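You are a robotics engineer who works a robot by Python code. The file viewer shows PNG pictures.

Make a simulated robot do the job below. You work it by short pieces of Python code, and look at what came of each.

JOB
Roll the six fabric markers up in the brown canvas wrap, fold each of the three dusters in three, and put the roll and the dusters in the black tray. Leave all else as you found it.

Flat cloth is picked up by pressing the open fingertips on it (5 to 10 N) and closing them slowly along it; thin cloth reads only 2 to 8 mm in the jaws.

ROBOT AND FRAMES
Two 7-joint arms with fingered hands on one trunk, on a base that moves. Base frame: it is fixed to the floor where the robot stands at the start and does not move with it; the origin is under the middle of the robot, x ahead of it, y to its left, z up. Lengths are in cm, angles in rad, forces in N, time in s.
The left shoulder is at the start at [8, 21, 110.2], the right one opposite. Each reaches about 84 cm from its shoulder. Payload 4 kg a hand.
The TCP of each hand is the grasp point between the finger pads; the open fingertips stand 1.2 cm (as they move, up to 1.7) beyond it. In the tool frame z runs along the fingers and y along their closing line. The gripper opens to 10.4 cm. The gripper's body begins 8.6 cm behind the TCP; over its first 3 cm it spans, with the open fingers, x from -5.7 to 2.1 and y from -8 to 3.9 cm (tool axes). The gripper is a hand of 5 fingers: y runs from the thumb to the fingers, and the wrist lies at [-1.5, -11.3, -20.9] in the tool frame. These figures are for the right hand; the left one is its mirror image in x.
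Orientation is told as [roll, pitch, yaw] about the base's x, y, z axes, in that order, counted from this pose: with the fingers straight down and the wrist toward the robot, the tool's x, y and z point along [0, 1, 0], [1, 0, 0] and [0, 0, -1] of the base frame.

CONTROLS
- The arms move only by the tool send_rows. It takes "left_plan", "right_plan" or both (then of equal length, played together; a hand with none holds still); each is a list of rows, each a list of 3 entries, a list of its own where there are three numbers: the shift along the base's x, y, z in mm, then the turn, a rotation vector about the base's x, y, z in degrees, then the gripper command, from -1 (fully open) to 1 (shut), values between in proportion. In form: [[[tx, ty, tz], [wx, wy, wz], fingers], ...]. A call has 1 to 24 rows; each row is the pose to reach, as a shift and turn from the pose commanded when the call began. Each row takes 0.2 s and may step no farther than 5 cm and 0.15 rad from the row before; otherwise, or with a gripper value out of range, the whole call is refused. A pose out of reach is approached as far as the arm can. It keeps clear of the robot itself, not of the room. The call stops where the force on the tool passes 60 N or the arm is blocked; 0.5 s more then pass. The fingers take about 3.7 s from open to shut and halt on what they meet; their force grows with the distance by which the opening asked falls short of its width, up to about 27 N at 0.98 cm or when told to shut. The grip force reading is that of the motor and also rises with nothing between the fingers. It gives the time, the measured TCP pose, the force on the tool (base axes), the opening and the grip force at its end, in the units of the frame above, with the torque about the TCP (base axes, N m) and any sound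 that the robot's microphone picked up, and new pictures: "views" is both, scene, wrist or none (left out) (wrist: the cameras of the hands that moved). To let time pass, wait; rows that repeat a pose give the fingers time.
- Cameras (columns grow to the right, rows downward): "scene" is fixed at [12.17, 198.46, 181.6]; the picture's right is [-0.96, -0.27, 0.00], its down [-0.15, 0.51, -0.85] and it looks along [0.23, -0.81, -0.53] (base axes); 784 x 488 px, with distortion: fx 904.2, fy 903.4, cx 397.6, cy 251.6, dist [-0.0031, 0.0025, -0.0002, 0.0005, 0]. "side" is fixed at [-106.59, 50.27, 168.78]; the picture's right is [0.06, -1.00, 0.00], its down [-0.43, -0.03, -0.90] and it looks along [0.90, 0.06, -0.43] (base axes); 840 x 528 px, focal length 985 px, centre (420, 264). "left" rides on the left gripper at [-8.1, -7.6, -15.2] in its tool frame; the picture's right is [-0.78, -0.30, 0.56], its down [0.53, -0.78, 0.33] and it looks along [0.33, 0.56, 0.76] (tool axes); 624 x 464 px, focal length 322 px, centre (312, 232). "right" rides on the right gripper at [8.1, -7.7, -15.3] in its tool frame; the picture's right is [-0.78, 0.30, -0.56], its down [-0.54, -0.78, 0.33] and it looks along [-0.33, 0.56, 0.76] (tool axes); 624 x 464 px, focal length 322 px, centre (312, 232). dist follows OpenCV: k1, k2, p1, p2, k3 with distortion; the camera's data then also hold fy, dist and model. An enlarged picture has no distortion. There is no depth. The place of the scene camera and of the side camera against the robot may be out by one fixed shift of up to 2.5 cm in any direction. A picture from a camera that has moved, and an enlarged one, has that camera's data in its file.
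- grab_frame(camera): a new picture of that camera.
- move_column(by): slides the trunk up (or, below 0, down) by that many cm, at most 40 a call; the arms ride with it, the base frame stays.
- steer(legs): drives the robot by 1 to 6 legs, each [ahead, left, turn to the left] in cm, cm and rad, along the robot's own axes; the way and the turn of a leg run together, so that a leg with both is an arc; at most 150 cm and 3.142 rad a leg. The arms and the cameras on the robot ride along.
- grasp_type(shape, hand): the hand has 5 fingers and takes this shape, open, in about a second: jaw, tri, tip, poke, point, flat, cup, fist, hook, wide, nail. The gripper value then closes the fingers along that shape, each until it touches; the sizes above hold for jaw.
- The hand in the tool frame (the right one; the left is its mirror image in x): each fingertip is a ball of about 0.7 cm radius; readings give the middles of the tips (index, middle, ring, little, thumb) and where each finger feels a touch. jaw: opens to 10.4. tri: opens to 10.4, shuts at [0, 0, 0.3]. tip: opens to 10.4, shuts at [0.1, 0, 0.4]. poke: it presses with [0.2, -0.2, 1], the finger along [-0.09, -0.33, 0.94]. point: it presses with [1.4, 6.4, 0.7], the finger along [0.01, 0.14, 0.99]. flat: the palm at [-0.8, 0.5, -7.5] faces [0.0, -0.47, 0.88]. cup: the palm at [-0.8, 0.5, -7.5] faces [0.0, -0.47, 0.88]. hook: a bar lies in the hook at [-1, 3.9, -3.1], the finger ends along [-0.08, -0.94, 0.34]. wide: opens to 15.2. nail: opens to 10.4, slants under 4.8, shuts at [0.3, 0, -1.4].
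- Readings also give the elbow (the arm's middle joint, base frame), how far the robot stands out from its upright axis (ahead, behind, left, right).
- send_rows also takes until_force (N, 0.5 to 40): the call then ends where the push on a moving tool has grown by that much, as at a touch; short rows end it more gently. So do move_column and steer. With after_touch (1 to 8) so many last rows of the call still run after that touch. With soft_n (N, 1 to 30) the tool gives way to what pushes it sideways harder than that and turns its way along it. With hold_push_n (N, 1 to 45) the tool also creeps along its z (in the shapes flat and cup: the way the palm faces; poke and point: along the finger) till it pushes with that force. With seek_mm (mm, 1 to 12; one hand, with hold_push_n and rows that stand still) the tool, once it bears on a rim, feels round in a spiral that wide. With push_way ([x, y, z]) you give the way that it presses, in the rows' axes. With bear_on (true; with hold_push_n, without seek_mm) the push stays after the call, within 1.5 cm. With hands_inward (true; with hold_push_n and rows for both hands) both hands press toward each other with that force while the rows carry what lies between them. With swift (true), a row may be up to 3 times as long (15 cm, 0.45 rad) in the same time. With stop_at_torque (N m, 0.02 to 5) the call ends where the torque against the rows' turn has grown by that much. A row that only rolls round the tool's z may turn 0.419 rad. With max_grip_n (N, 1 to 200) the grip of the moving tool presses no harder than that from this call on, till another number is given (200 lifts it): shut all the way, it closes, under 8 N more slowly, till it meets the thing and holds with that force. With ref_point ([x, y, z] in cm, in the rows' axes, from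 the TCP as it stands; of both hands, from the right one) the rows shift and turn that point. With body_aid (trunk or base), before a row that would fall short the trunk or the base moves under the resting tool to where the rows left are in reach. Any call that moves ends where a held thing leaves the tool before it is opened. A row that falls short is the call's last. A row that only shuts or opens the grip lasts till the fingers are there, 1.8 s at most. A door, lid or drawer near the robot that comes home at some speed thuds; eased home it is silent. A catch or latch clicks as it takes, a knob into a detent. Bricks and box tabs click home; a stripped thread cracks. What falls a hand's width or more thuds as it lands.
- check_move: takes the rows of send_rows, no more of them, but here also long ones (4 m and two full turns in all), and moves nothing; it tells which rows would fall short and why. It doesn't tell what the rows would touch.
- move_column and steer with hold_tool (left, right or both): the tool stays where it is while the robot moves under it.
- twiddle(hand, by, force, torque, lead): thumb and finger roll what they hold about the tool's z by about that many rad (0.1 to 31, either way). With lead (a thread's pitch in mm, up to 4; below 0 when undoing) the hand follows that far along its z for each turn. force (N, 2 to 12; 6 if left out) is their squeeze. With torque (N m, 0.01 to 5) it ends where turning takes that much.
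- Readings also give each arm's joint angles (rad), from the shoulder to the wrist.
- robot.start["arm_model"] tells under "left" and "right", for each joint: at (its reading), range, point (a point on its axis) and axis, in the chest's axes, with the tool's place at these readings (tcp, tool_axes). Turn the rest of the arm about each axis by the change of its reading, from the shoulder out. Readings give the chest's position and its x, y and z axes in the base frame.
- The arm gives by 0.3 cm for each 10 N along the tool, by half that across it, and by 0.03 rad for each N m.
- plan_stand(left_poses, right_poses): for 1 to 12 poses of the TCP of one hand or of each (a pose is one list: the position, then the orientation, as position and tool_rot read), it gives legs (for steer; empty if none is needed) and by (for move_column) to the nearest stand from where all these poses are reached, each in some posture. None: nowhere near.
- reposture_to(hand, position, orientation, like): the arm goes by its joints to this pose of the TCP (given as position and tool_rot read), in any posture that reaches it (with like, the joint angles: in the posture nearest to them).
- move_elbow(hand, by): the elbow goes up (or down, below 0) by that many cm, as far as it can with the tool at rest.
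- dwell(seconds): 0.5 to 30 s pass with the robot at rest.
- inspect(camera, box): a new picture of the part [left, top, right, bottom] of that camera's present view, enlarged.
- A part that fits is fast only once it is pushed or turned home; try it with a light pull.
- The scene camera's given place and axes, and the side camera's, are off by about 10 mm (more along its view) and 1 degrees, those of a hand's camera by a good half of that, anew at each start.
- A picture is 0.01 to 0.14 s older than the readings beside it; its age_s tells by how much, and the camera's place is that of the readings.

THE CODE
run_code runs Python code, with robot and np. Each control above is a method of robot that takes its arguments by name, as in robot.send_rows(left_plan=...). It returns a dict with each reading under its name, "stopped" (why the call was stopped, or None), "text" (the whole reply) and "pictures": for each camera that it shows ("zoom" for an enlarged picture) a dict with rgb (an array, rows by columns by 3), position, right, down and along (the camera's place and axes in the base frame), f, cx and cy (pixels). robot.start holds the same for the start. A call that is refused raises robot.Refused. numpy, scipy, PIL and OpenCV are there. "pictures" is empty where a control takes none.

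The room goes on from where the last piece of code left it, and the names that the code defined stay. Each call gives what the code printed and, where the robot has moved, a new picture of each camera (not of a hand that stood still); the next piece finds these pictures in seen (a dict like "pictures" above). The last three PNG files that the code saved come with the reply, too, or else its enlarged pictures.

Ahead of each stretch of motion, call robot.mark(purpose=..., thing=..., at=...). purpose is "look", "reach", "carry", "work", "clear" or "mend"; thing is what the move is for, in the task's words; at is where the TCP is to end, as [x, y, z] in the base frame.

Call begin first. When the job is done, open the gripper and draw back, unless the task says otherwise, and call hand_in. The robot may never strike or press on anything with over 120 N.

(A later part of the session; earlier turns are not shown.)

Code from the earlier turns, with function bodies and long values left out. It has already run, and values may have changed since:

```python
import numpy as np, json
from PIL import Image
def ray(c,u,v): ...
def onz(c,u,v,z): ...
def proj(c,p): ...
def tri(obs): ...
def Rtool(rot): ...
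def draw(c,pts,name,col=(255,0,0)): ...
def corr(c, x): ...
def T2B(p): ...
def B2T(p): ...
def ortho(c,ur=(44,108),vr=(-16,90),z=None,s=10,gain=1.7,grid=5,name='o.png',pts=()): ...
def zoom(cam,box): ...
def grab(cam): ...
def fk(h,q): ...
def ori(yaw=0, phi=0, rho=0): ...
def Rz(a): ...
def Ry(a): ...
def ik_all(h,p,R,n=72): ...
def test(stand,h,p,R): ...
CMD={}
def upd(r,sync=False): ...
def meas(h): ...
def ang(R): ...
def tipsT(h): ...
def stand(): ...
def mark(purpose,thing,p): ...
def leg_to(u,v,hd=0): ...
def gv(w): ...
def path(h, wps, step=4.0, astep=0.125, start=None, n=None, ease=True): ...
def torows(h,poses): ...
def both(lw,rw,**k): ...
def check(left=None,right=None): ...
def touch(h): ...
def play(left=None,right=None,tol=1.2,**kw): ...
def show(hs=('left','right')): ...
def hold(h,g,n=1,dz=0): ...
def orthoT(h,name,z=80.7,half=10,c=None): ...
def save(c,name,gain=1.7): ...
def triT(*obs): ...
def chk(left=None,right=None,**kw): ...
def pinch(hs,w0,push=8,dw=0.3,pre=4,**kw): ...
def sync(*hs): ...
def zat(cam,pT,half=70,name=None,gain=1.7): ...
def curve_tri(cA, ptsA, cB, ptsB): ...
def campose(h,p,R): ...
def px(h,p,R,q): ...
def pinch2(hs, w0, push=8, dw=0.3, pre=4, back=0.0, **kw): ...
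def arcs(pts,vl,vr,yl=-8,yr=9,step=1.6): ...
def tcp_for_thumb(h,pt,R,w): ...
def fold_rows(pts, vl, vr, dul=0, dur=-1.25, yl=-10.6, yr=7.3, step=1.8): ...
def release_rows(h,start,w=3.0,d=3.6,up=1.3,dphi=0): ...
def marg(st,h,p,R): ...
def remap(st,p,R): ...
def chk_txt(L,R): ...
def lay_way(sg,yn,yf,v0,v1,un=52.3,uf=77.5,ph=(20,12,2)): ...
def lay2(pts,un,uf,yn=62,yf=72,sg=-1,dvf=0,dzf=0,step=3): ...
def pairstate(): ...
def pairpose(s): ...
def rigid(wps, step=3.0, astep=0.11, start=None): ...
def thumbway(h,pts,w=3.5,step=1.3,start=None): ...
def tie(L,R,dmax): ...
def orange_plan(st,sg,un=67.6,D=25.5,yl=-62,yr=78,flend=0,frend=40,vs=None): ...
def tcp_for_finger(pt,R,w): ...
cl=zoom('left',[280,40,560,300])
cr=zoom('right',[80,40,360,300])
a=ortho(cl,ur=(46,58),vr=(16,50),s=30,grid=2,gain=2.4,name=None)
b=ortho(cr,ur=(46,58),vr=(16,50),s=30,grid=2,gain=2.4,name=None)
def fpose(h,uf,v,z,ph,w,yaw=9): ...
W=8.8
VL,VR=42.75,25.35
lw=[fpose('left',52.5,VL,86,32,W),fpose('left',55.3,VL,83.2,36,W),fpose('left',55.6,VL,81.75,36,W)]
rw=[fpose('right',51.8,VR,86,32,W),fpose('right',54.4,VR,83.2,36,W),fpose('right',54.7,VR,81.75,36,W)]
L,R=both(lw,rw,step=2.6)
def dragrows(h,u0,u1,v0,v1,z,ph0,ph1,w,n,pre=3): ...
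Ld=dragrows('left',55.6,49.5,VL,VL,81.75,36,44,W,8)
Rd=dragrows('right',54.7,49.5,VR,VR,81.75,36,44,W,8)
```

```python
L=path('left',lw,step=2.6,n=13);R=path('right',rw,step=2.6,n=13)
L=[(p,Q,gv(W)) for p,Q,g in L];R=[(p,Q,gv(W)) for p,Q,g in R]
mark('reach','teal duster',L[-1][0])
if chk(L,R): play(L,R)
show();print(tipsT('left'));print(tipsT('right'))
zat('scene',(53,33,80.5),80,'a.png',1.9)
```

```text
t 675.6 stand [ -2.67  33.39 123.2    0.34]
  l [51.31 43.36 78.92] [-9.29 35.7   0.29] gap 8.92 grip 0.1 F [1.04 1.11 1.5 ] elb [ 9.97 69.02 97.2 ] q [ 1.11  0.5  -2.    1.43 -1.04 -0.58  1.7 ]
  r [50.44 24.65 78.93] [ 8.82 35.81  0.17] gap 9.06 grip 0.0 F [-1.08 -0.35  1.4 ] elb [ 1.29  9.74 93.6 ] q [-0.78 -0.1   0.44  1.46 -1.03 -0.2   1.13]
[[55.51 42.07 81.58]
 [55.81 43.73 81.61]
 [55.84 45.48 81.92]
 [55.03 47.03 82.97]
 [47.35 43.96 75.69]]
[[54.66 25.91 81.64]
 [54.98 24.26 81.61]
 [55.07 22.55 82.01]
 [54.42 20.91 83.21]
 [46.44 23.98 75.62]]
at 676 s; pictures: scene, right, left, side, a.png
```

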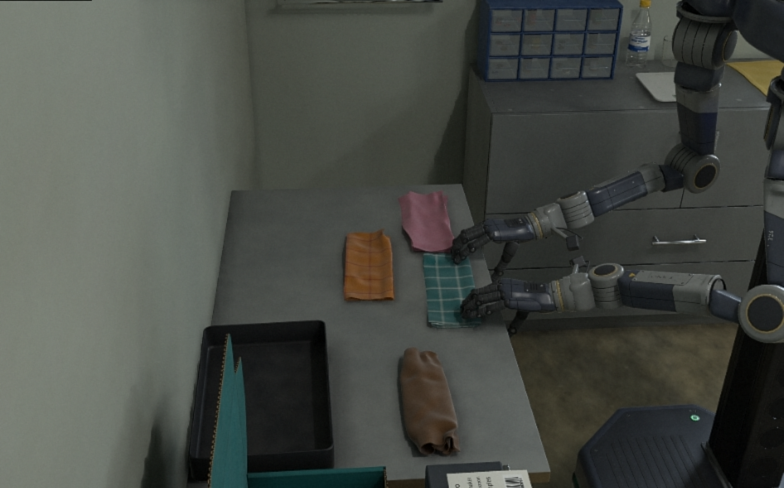

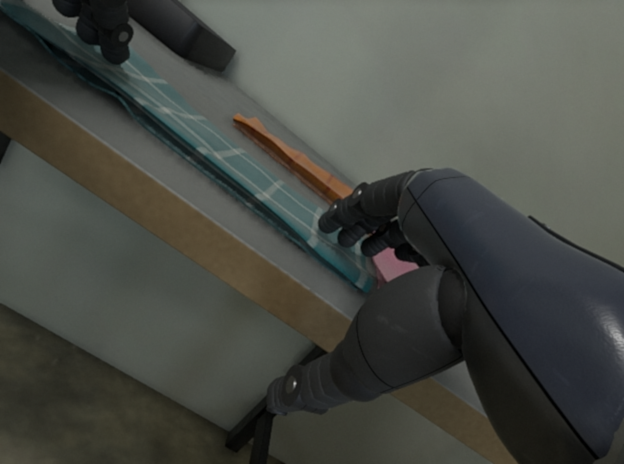

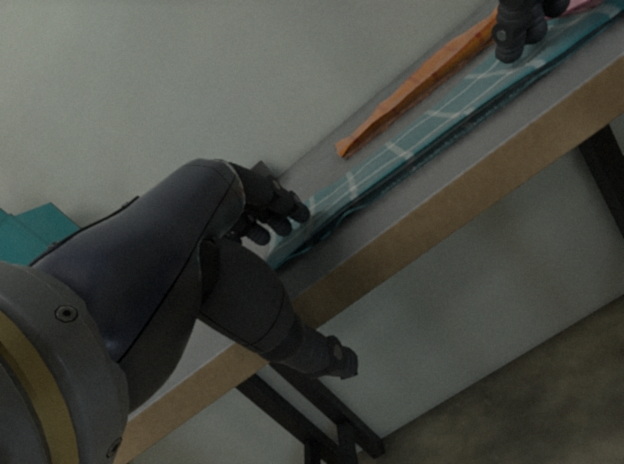

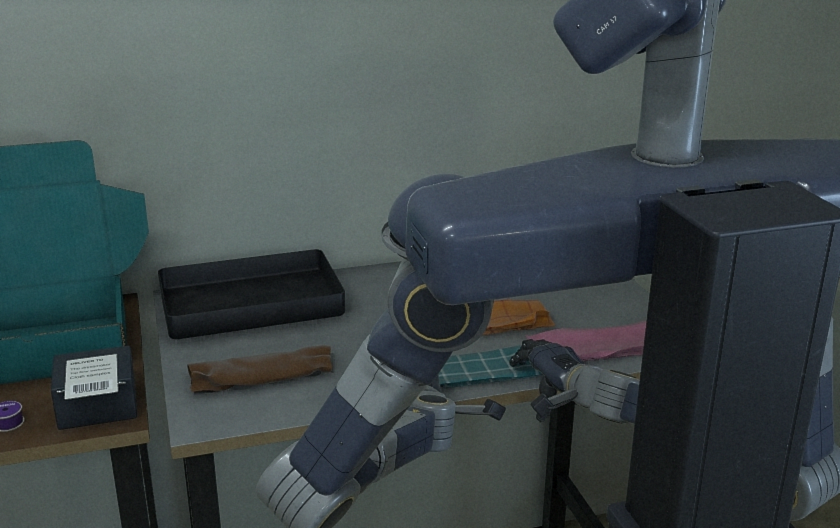

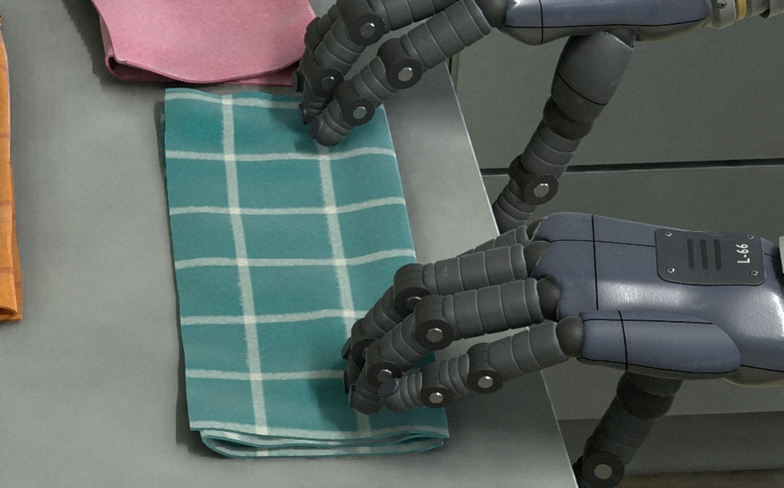

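```python
Ld=dragrows('left',55.6,49.5,VL,VL,81.75,36,44,W,8,pre=4);Rd=dragrows('right',54.7,49.5,VR,VR,81.75,36,44,W,8,pre=4)
mark('work','teal duster',Ld[-1][0])
play(Ld,Rd,hold_push_n=5,push_way=[0,0,-1])
show();print(tipsT('left'));print(tipsT('right'))
zat('scene',(50,33,80.5),80,'a.png',1.9)
save(grab('left'),'b.png',2.2);save(grab('right'),'c.png',2.2)
```

```text
t 678.5 stand [ -2.67  33.39 123.21   0.34]
  l [45.64 43.31 77.53] [-9.12 44.29  0.23] gap 8.79 grip 0.0 F [1.77 1.38 3.5 ] elb [ 8.05 70.46 97.9 ] q [ 1.3   0.52 -2.38  1.41 -1.47 -0.82  2.14]
  r [45.56 24.7  77.5 ] [ 8.93 44.29 -0.  ] gap 9.04 grip 0.2 F [0.4  0.81 3.4 ] elb [-1.16  5.31 94.8 ] q [-0.91 -0.27  0.36  1.41 -2.04 -0.44  2.25]
[[49.51 42.09 80.88]
 [49.72 43.8  81.03]
 [49.81 45.47 81.22]
 [48.85 46.99 82.17]
 [42.2  43.81 73.73]]
[[49.42 25.98 80.89]
 [49.7  24.27 80.87]
 [49.69 22.54 81.18]
 [48.88 20.87 82.24]
 [42.08 24.11 73.63]]
at 678 s; pictures: scene, right, left, side, a.png, b.png, c.png
```

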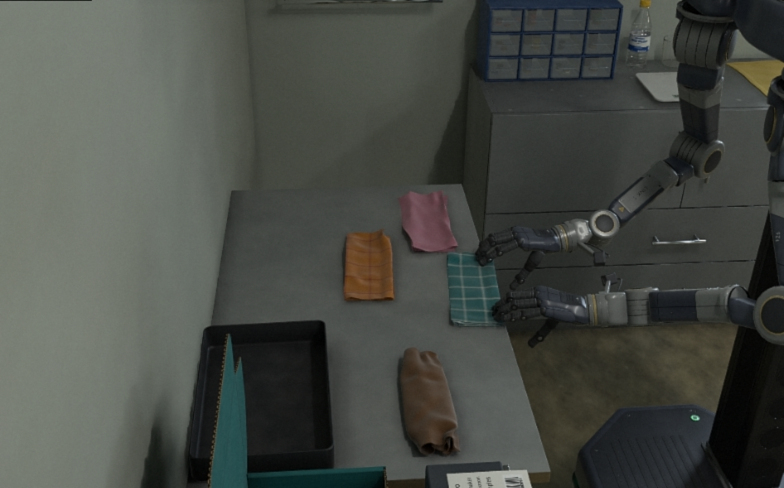

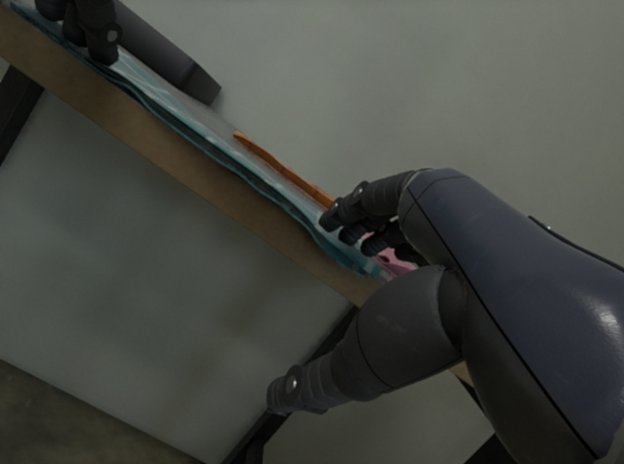

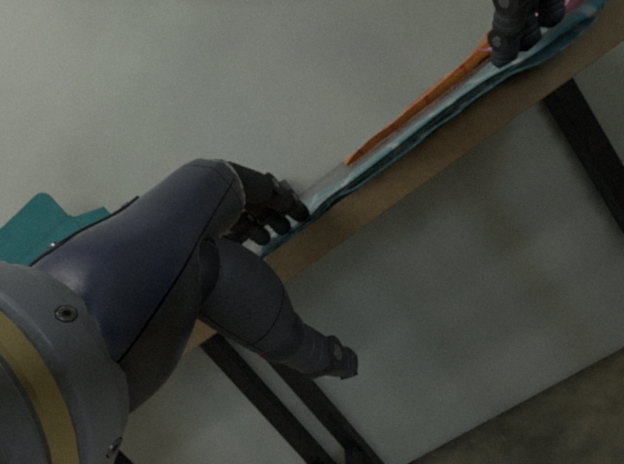

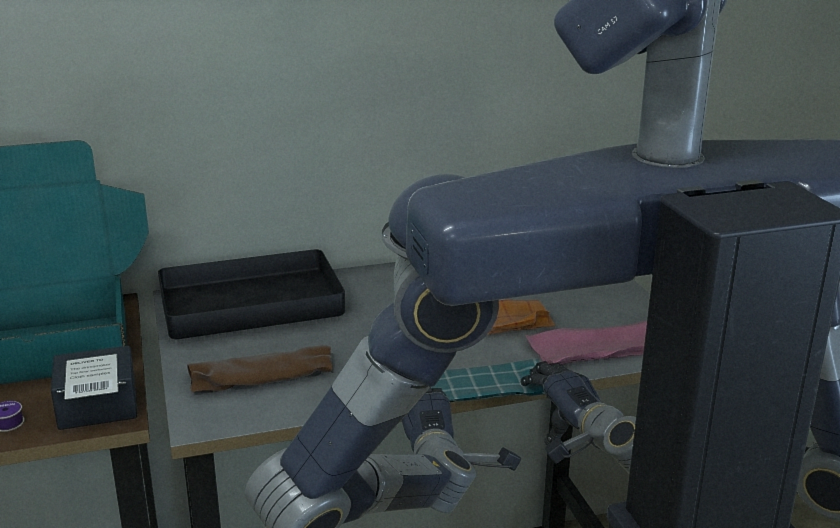

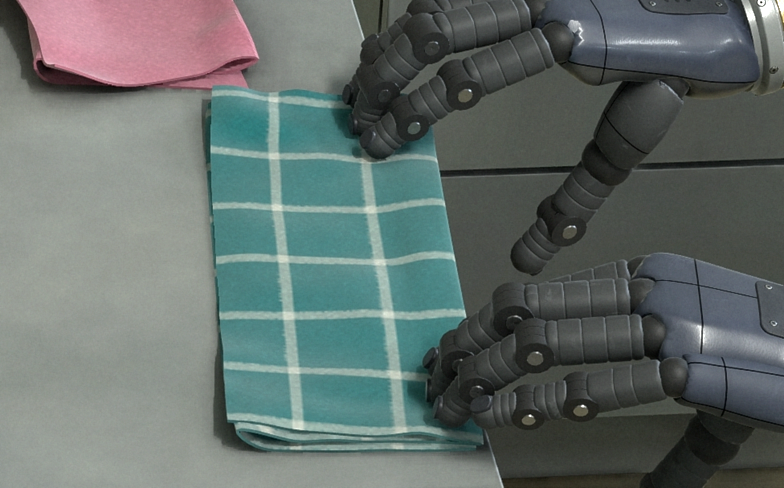

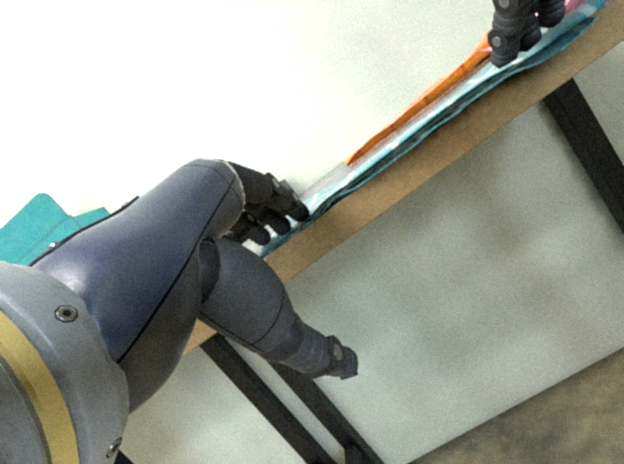

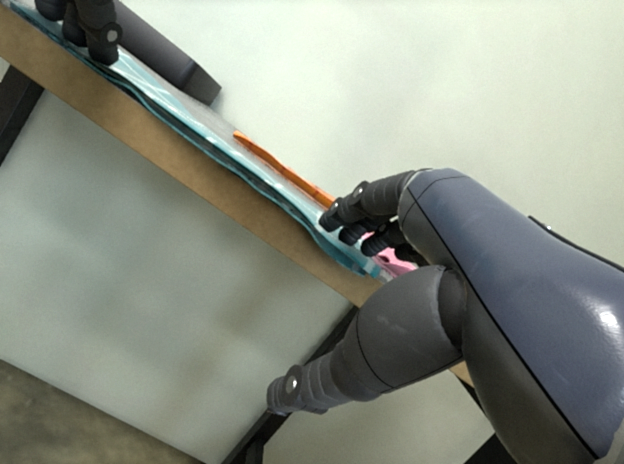

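```python
ortho(zat('scene',(50,33,80.5),80),ur=(42,62),vr=(16,50),s=30,grid=2,gain=1.9,z=80.5,name='a.png');
cl=zoom('left',[220,130,400,290]);save(cl,'b.png',2.6)
cr=zoom('right',[250,150,430,310]);save(cr,'c.png',2.6)
```

```text
at 678 s; pictures: a.png, b.png, c.png
```

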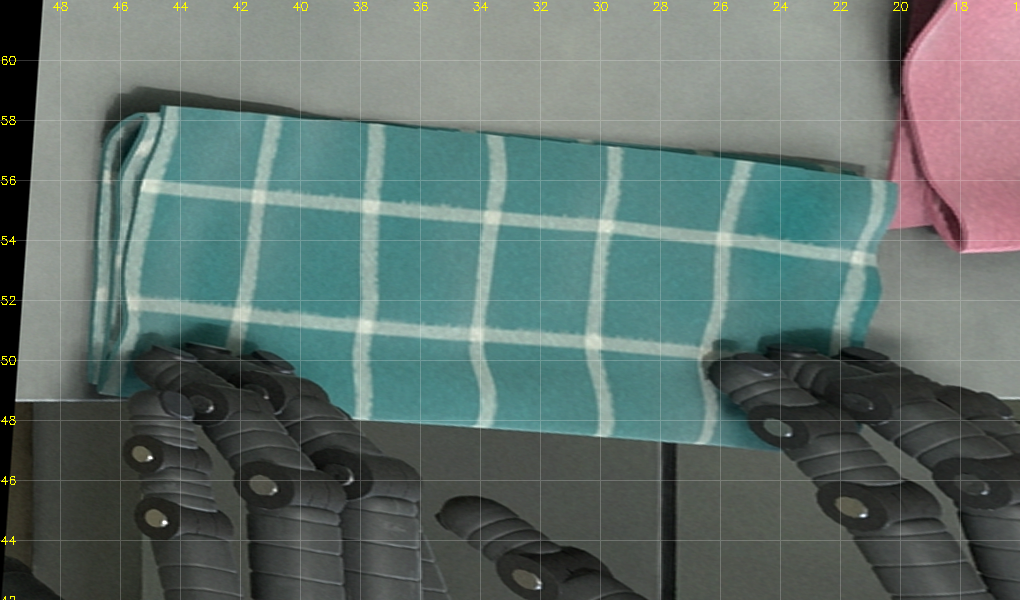

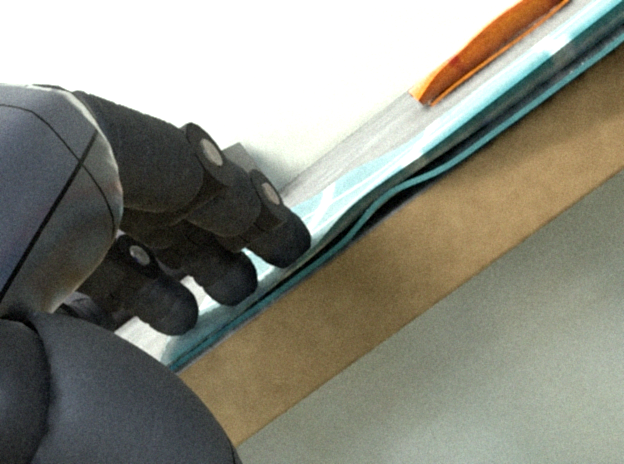

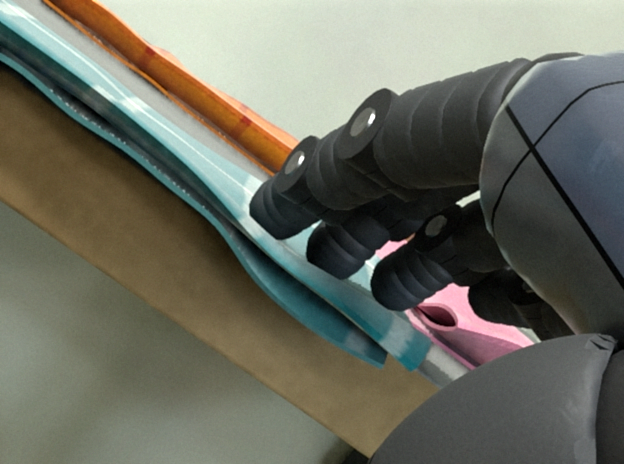

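```python
sync()
p0,Q0=CMD['left'];g=gv(W)
d=[(0.1,0.9),(1.0,1.3),(1.9,0.8),(2.0,0.0),(2.0,0.0),(1.5,0),(0.8,0),(0.2,0),(0,0)]
L=[(p0+[a,0,b],Q0,g) for a,b in d]
mark('mend','teal duster',p0)
play(L,None)
show();print(tipsT('left'))
ortho(zat('scene',(50,33,80.5),80),ur=(42,62),vr=(16,50),s=30,grid=2,gain=1.9,z=80.5,name='a.png');
cl=zoom('left',[220,130,400,290]);save(cl,'b.png',2.6)
cr=zoom('right',[250,150,430,310]);save(cr,'c.png',2.6)
```

```text
t 680.8 stand [ -2.67  33.39 123.21   0.34]
  l [45.67 43.27 77.5 ] [-9.12 44.18  0.23] gap 8.83 grip 0.1 F [ 1.77 -0.11  3.6 ] elb [ 8.31 70.58 97.9 ] q [ 1.28  0.52 -2.38  1.41 -1.46 -0.82  2.14]
  r [45.57 24.68 77.55] [ 8.82 44.29  0.11] gap 8.97 grip 0.0 F [0.3  0.53 3.6 ] elb [-1.07  5.28 94.8 ] q [-0.91 -0.27  0.36  1.41 -2.04 -0.44  2.25]
[[49.55 42.06 80.84]
 [49.8  43.71 80.83]
 [49.85 45.44 81.19]
 [48.72 47.   82.14]
 [42.23 43.78 73.71]]
at 681 s; pictures: scene, side, a.png, b.png, c.png
```

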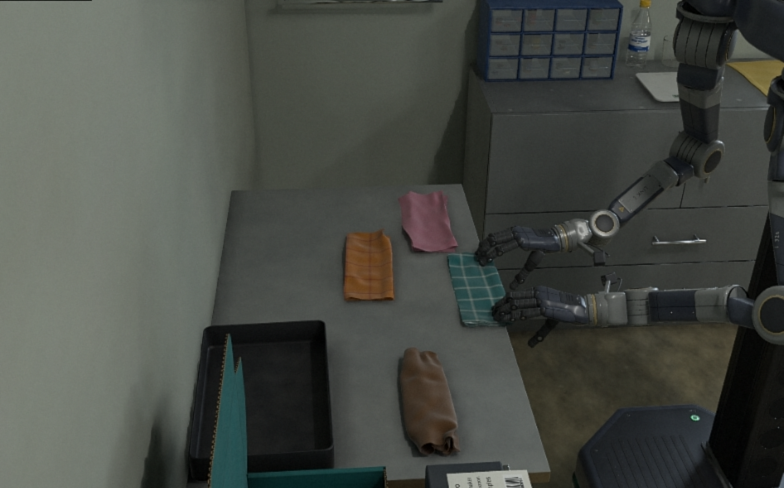

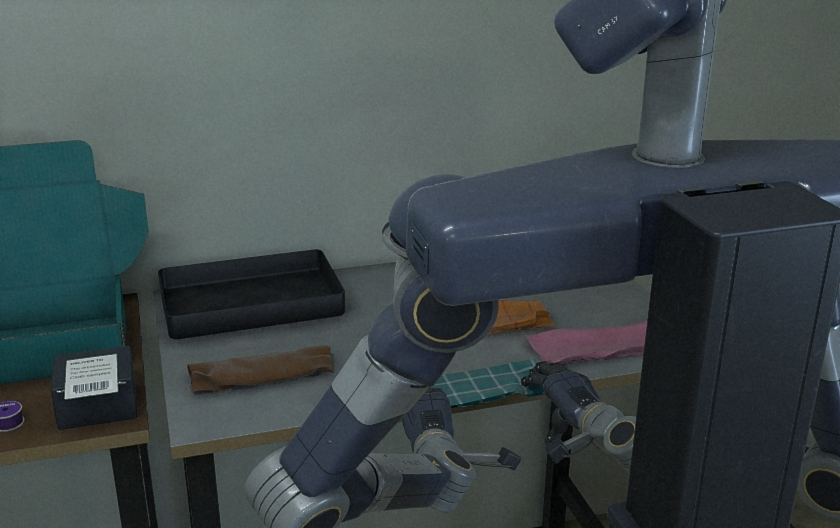

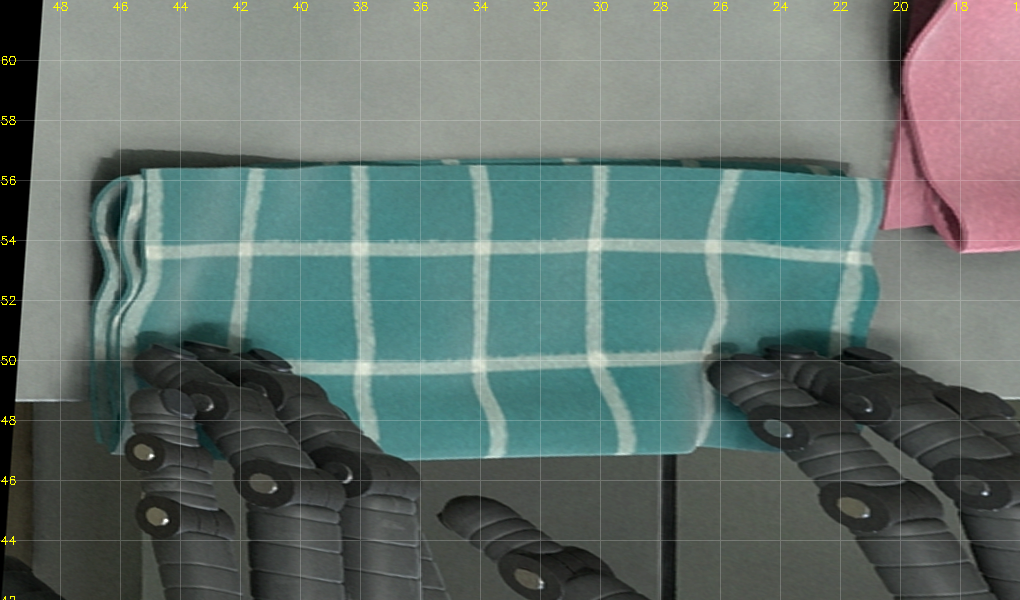

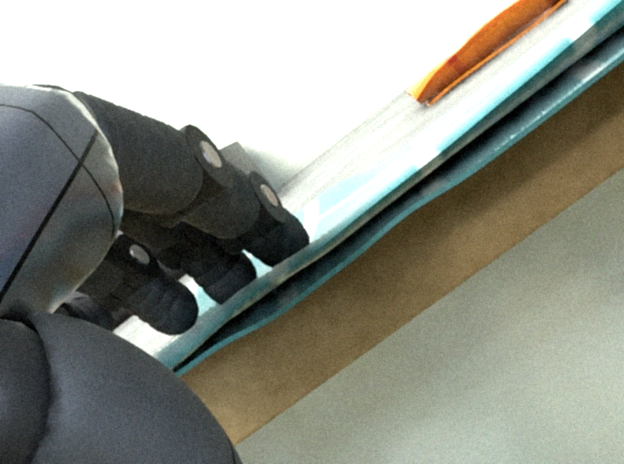

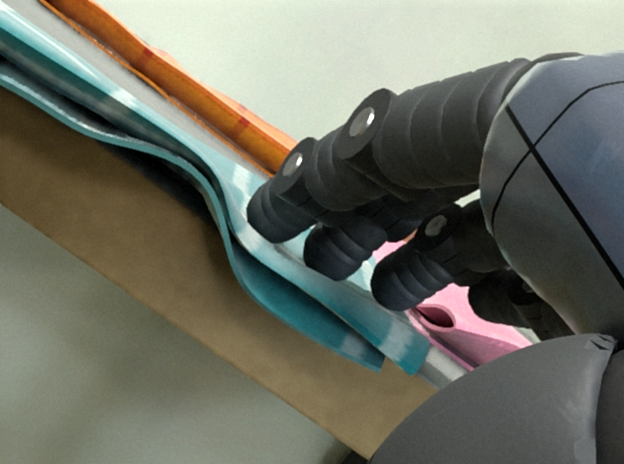

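```python
def ray(c,x,y):
    d=c['along']+c['right']*(x-c['cx'])/c['f']+c['down']*(y-c['cy'])/c.get('fy',c['f'])
    return B2T(c['position']),B2T(d)
def onk(c,x,y,k,val):
    o,d=ray(c,x,y);return o+d*(val-o[k])/d[k]
for x,y in [(240,275),(270,310),(300,333),(340,353),(380,368)]:
    for uu in (47.0,47.4):
        p=onk(cr,x,y,0,uu);pt,Q=meas('right');print(p,Q.T@(p-pt),end='  |  ')
    print()
print(onk(cr,440,410,0,48.5),onk(cr,100,170,0,48.5),onk(cr,200,338,0,48.5))
for x,y in [(200,352),(260,325),(330,280)]:
    p=onk(cl,x,y,0,47.0);pt,Q=meas('left');print(p,Q.T@(p-pt))
```

```text
[47.   26.22 79.65] [ 1.3   2.64 -0.35]  |  [47.4  26.13 79.57] [ 1.15  2.86 -0.03]  |  
[47.   25.29 79.43] [ 0.39  2.39 -0.29]  |  [47.4  25.18 79.35] [0.22 2.6  0.03]  |  
[47.  24.5 79.4] [-0.39  2.28 -0.36]  |  [47.4  24.37 79.32] [-0.58  2.5  -0.04]  |  
[47.   23.58 79.55] [-1.31  2.29 -0.57]  |  [47.4  23.43 79.47] [-1.52  2.5  -0.25]  |  
[47.   22.71 79.79] [-2.17  2.36 -0.83]  |  [47.4  22.54 79.71] [-2.4   2.57 -0.52]  |  
[48.5  20.33 79.54] [48.5  29.6  79.42] [48.5  25.72 77.71]
[47.   44.7  80.52] [ 1.63  2.88 -1.4 ]
[47.   43.22 80.19] [ 0.16  2.82 -1.01]
[47.   41.34 80.06] [-1.69  2.94 -0.72]
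at 681 s; pictures: none, as the robot has not moved
```

```python
def closerows(h,w0,back=0.75,dw=0.5,lift=0.25):
    p,Q=CMD[h];y=Q[:,1];ws=np.arange(w0-dw,0.2,-dw);n=len(ws);rows=[]
    for i,w in enumerate(ws):
        s=np.clip((i+1)/(n-5),0,1);s=s*s
        l=np.clip((1.8-w)/1.2,0,1)*lift
        rows.append((p+y*(w0-max(w,0.5))/2+[-back*s,0,l],Q,gv(w)))
    return rows+[(rows[-1][0],Q,1)]
L=closerows('left',W);R=closerows('right',W)
print(len(L),L[-1][0],R[-1][0])
mark('reach','teal duster',L[-1][0])
if chk(L,R): play(L,R,max_grip_n=16)
show();print(tipsT('left'));print(tipsT('right'))
zat('scene',(50,33,80.5),80,'a.png',1.9)
cl=zoom('left',[220,170,420,330]);save(cl,'b.png',2.6)
cr=zoom('right',[220,170,420,330]);save(cr,'c.png',2.6)
```

```text
18 [47.83 42.84 80.68] [47.75 25.17 80.65]
t 685.2 stand [ -2.67  33.39 123.26   0.34]
  l [47.77 42.83 80.68] [-9.17 44.    0.29] gap 0.57 grip 15.7 F [-1.38  0.6   2.9 ] elb [ 8.08 70.24 97.7 ] q [ 1.28  0.51 -2.27  1.49 -1.37 -0.73  1.99]
  r [47.83 25.17 80.64] [ 8.93 44.12  0.11] gap 0.57 grip 15.6 F [-1.53 -1.89  1.  ] elb [-0.74  7.07 94.4 ] q [-0.81 -0.21  0.35  1.49 -1.88 -0.32  2.03]
[[48.72 42.19 81.16]
 [48.79 43.81 81.08]
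 [48.65 45.56 80.94]
 [48.1  47.12 82.05]
 [47.33 42.79 80.18]]
[[48.68 25.99 81.01]
 [48.83 24.24 81.04]
 [48.6  22.63 80.99]
 [48.18 20.86 81.98]
 [47.46 25.26 80.15]]
at 685 s; pictures: scene, right, left, side, a.png, b.png, c.png
```

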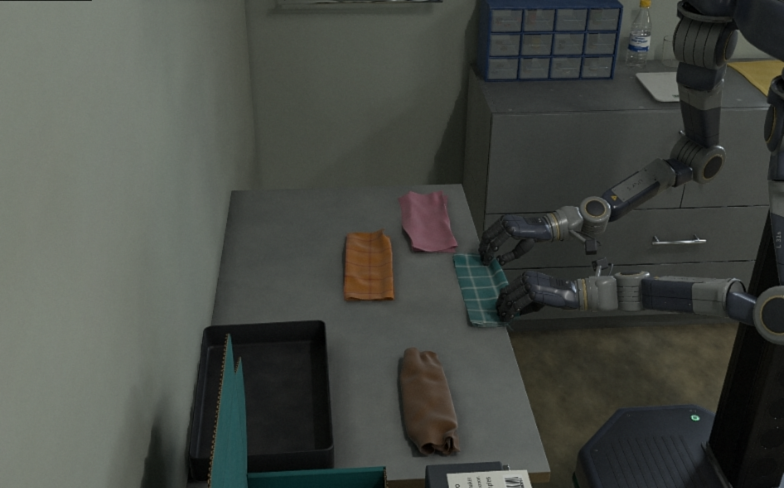

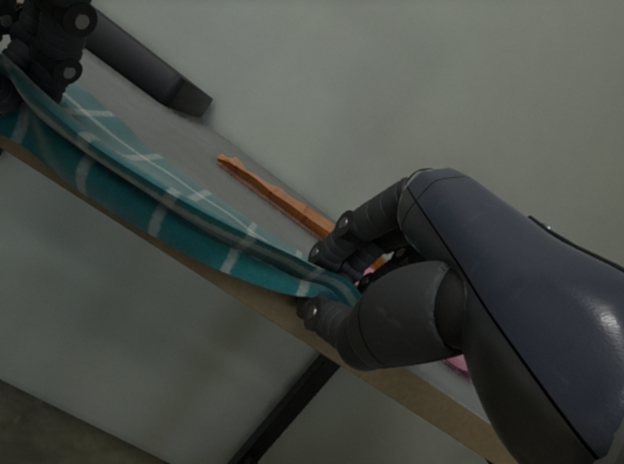

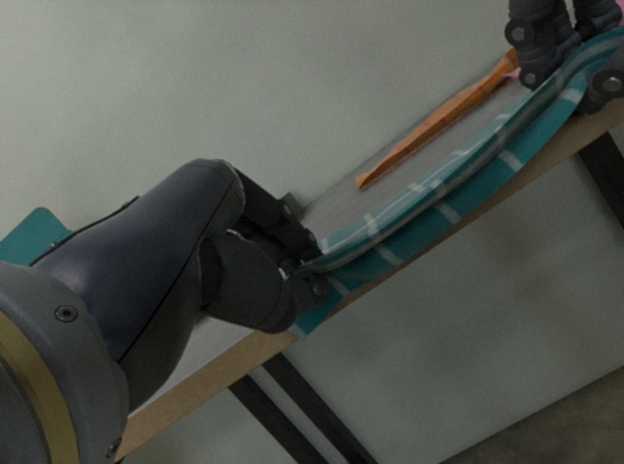

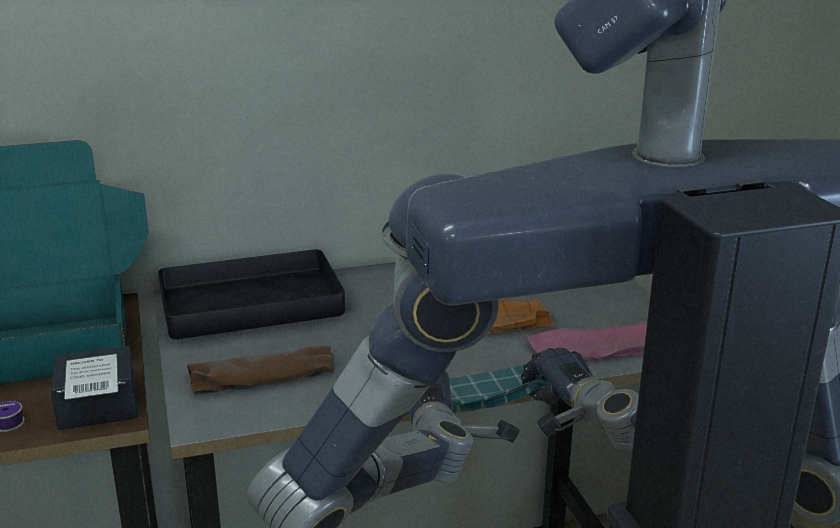

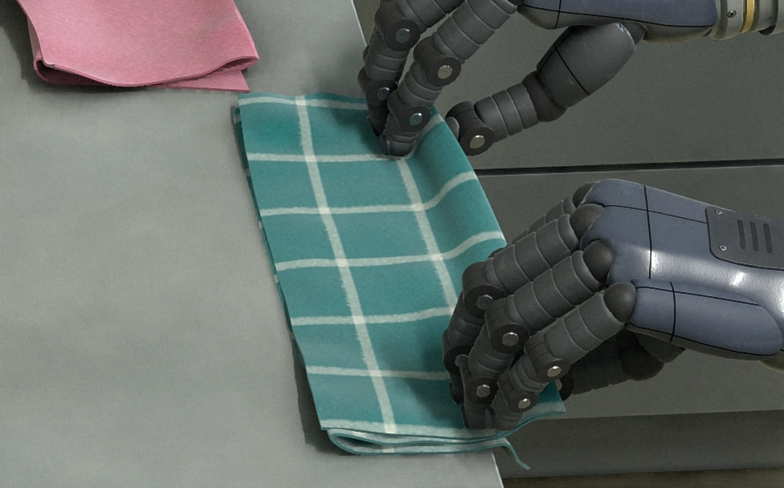

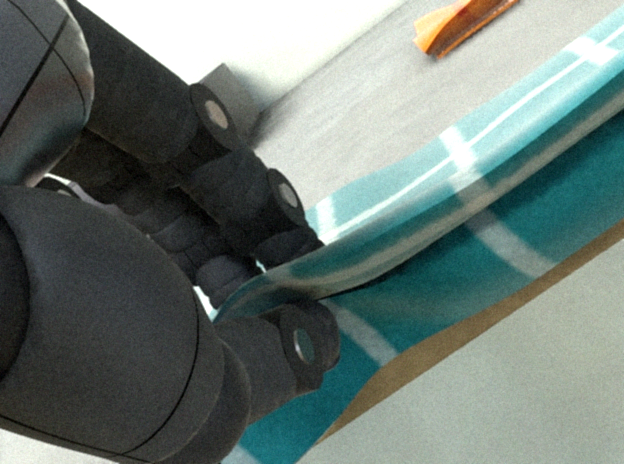

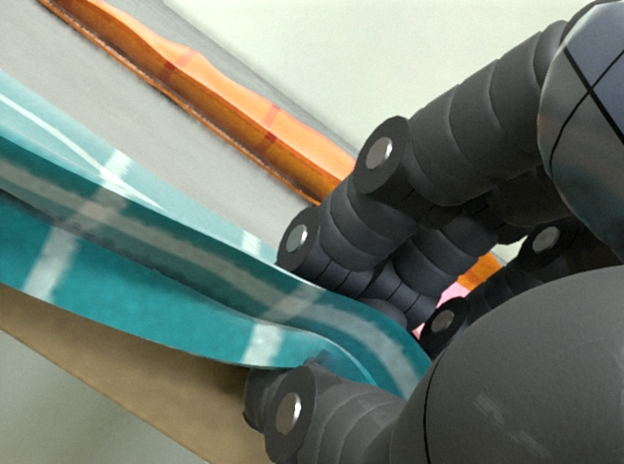

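```python
cl=zoom('left',[420,0,624,190]);save(cl,'a.png',3.0)
cr=zoom('right',[0,20,200,220]);save(cr,'b.png',3.0)
zat('side',(48,33,80),70,'c.png',2.2)
```

```text
at 685 s; pictures: a.png, b.png, c.png
```

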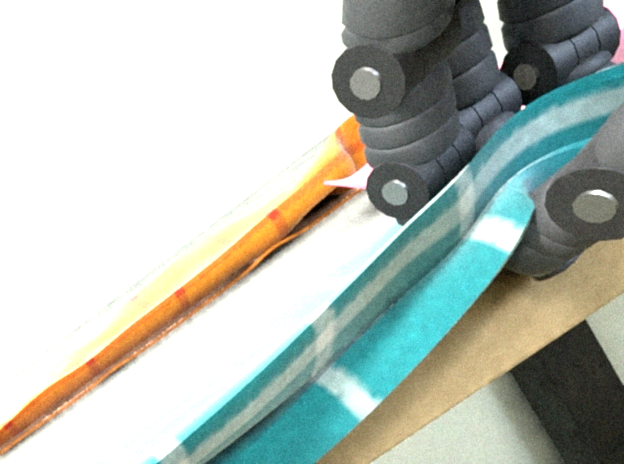

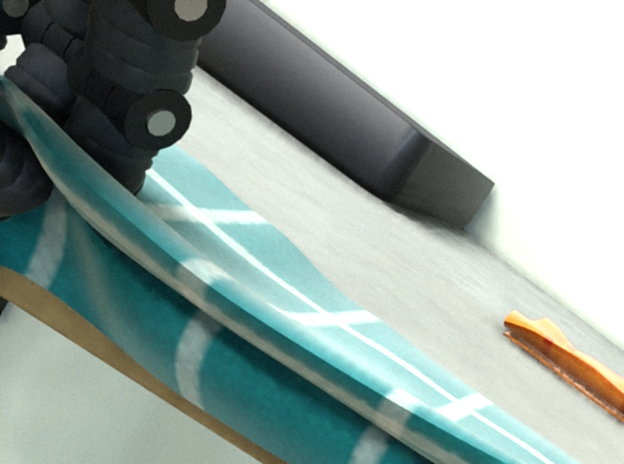

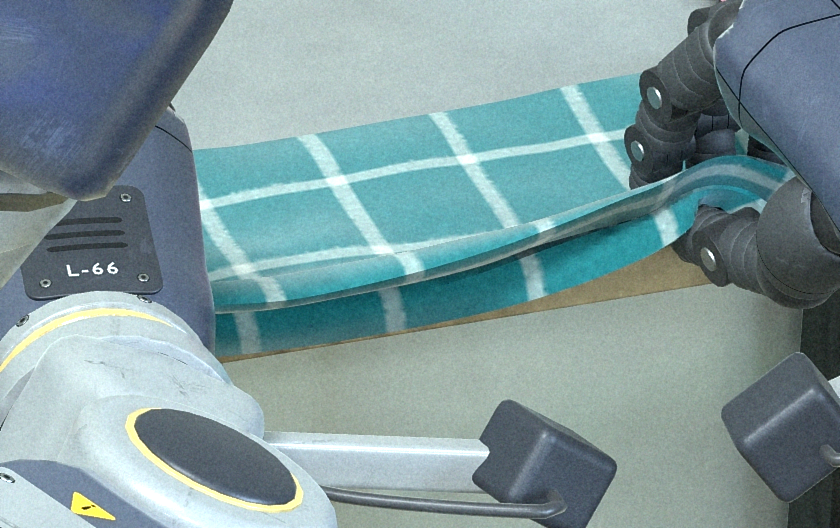

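```python
p,Q=CMD['left'];y=Q[:,1];ws=np.arange(1.3,5.0,0.5);n=len(ws)
L=[(p-y*(w-0.5)/2+[1.0*np.clip((i-1)/(n-2),0,1),0,-0.25*min(1,(i+1)/2)],Q,gv(w)) for i,w in enumerate(ws)]
mark('mend','teal duster',L[-1][0])
play(L,None)
show();print(tipsT('left'),ws[-1])
zat('scene',(50,38,80.5),60,'a.png',1.9)
cl=zoom('left',[220,170,420,330]);save(cl,'b.png',2.6)
cr=zoom('right',[0,20,200,220]);save(cr,'c.png',3.0)
```

```text
t 687.3 stand [ -2.67  33.39 123.26   0.34]
  l [47.23 43.08 78.87] [-9.17 44.12  0.29] gap 4.92 grip 0.0 F [-0.72  0.37  4.6 ] elb [ 8.26 70.17 97.7 ] q [ 1.27  0.51 -2.3   1.43 -1.42 -0.76  2.08]
  r [47.83 25.21 80.71] [ 8.99 44.18  0.  ] gap 0.3 grip 15.6 F [-2.09 -1.37  2.2 ] elb [-0.74  7.07 94.3 ] q [-0.81 -0.21  0.35  1.49 -1.88 -0.32  2.02]
[[49.54 42.12 80.8 ]
 [49.96 43.75 80.69]
 [49.96 45.51 81.11]
 [49.5  46.89 82.08]
 [45.2  43.55 76.45]] 4.8
at 687 s; pictures: scene, left, side, a.png, b.png, c.png
```

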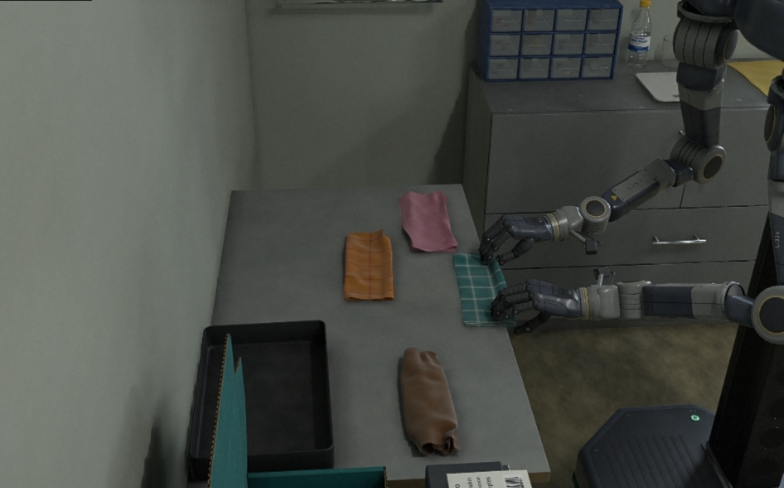

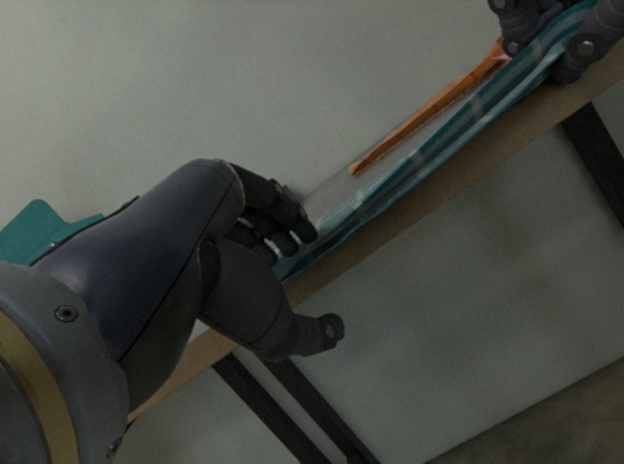

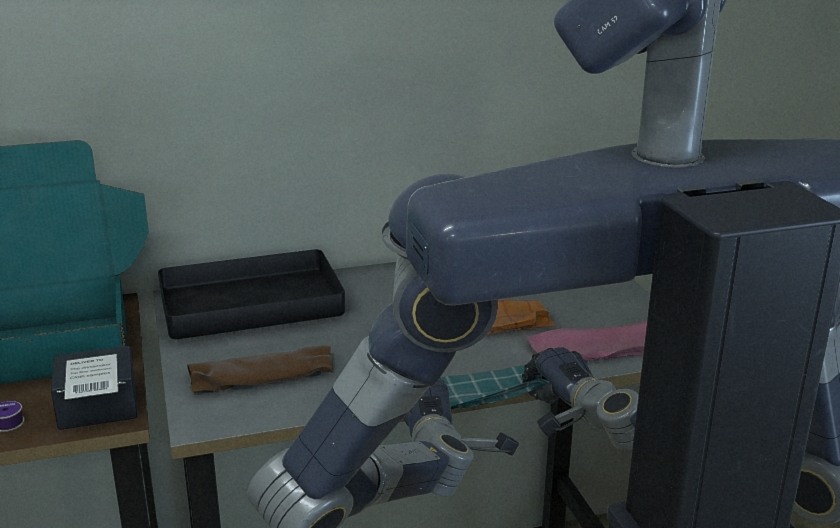

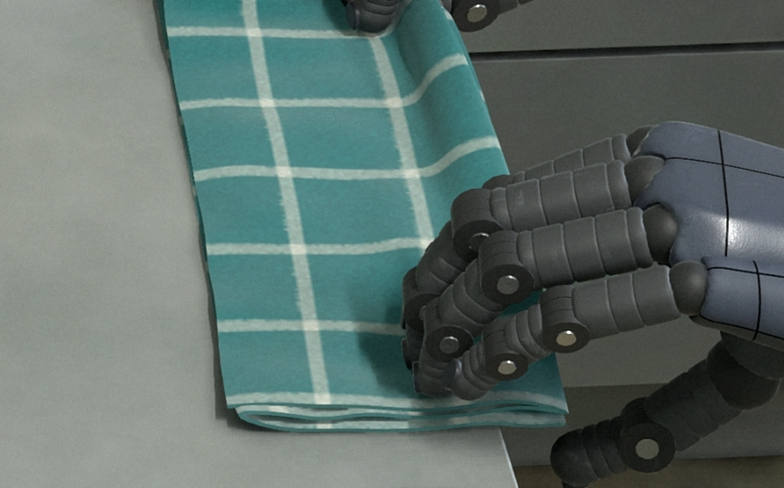

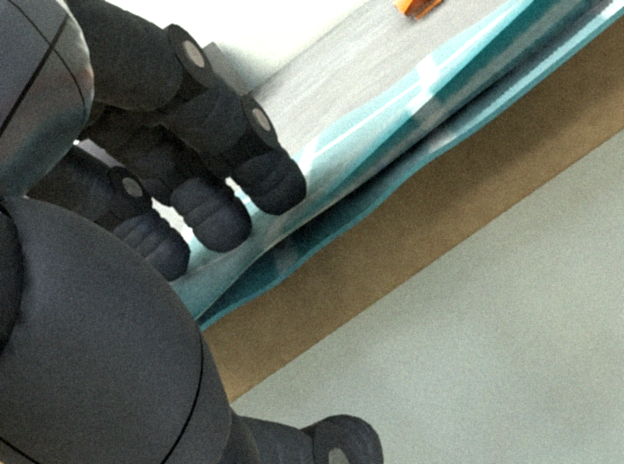

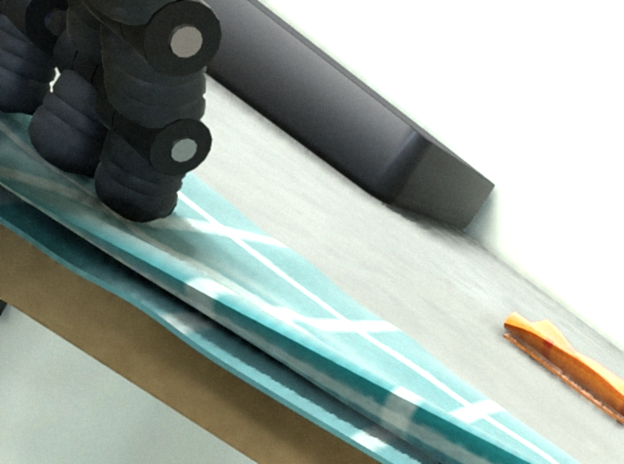

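```python
def closerows(h,w0,back=0.8,dw=0.5,lift=0.3):
    p,Q=CMD[h];y=Q[:,1]
    n=int(round((w0-1.8)/dw));ws=np.r_[np.linspace(w0,1.8,n+1)[1:],1.4,1.0,0.5];rows=[]
    for w in ws:
        s=np.clip((1.8-w)/1.3,0,1)
        rows.append((p+y*(w0-w)/2+[-back*s,0,lift*s*s],Q,gv(w)))
    return rows+[(rows[-1][0],Q,1)]
L=closerows('left',4.8)
mark('reach','teal duster',L[-1][0])
play(L,None,max_grip_n=16)
show();print(tipsT('left'))
zat('scene',(50,38,80.5),60,'a.png',1.9)
cl=zoom('left',[220,170,420,330]);save(cl,'b.png',2.6)
cr=zoom('right',[0,20,200,220]);save(cr,'c.png',3.0)
```

```text
t 690.1 stand [ -2.67  33.39 123.25   0.34]
  l [47.94 42.85 80.56] [-9.17 43.89  0.29] gap 0.97 grip 7.1 F [0.64 0.3  0.5 ] elb [ 8.26 70.17 97.7 ] q [ 1.27  0.51 -2.26  1.48 -1.36 -0.73  1.99]
  r [47.85 25.23 80.71] [ 8.99 44.18  0.  ] gap 0.3 grip 16.4 F [-1.83 -1.25  2.  ] elb [-0.74  7.07 94.3 ] q [-0.81 -0.21  0.35  1.49 -1.88 -0.32  2.02]
[[48.9  42.04 80.96]
 [49.07 43.82 81.13]
 [48.91 45.54 80.97]
 [48.31 47.14 81.99]
 [47.44 42.76 80.  ]]
at 690 s; pictures: scene, left, side, a.png, b.png, c.png
```

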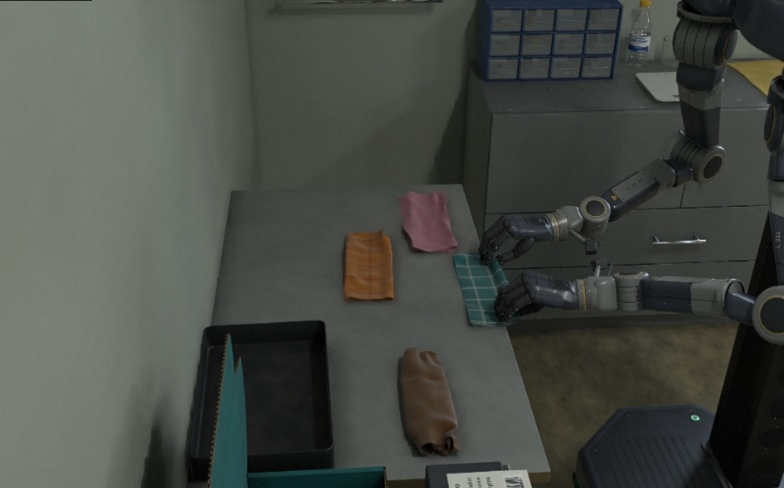

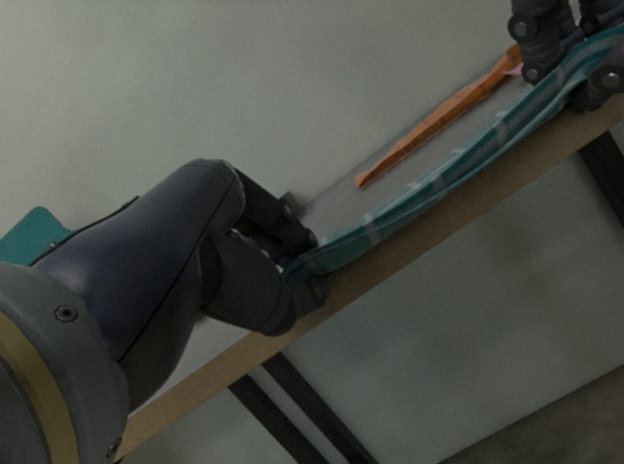

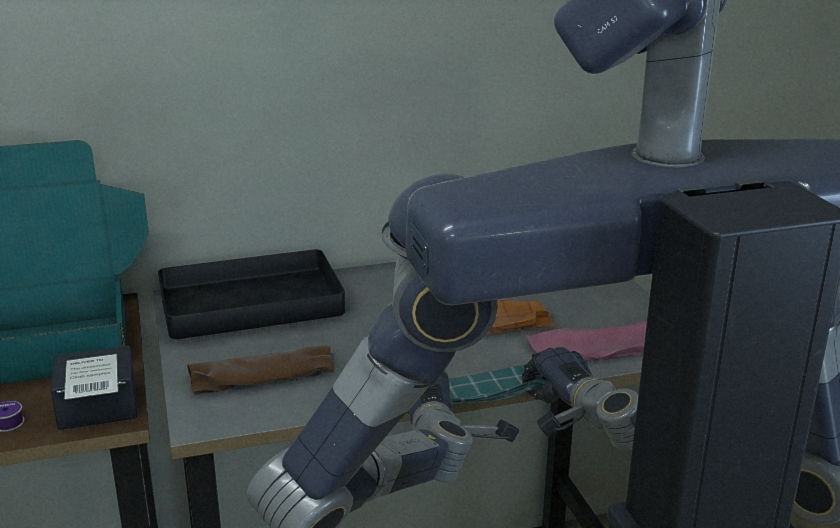

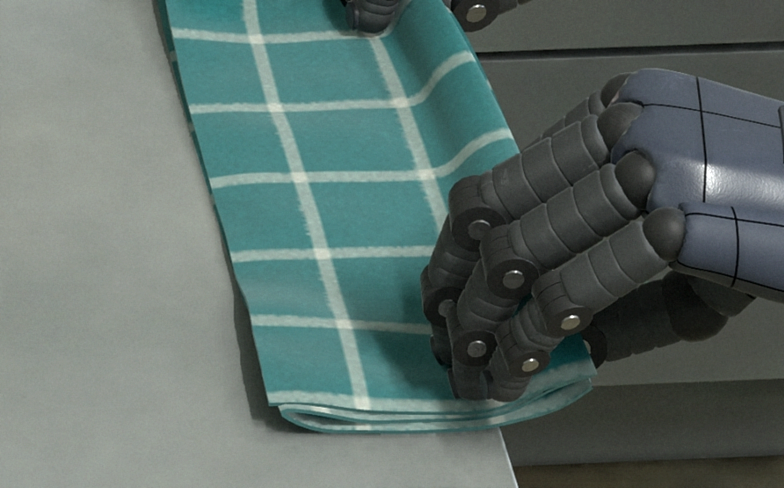

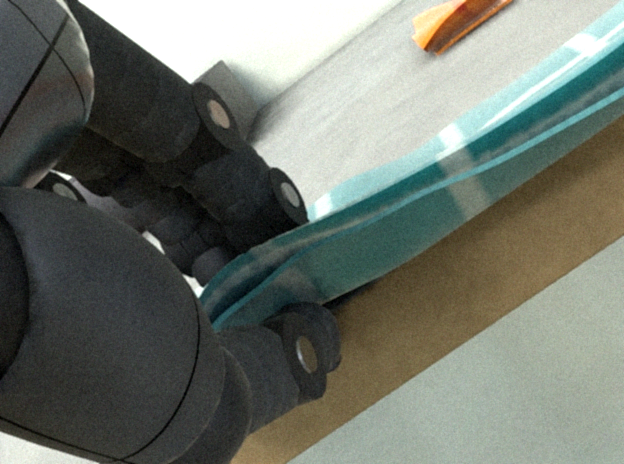

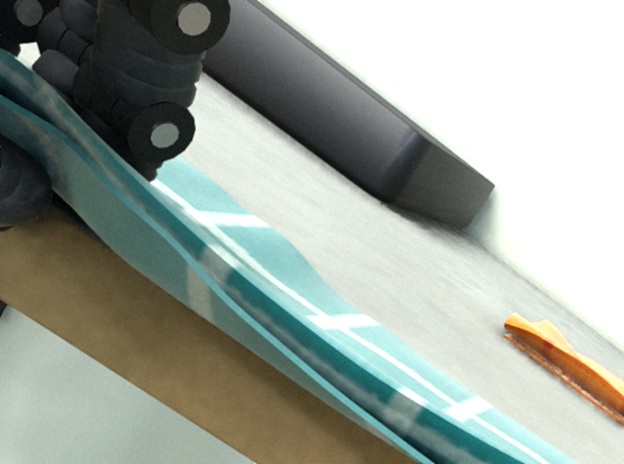

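```python
cl=zoom('left',[470,0,624,150]);save(cl,'a.png',3.0)
cr=zoom('right',[240,210,400,350]);save(cr,'b.png',3.0)
zat('side',(48,27,80),40,'c.png',2.2)
```

```text
at 690 s; pictures: a.png, b.png, c.png
```

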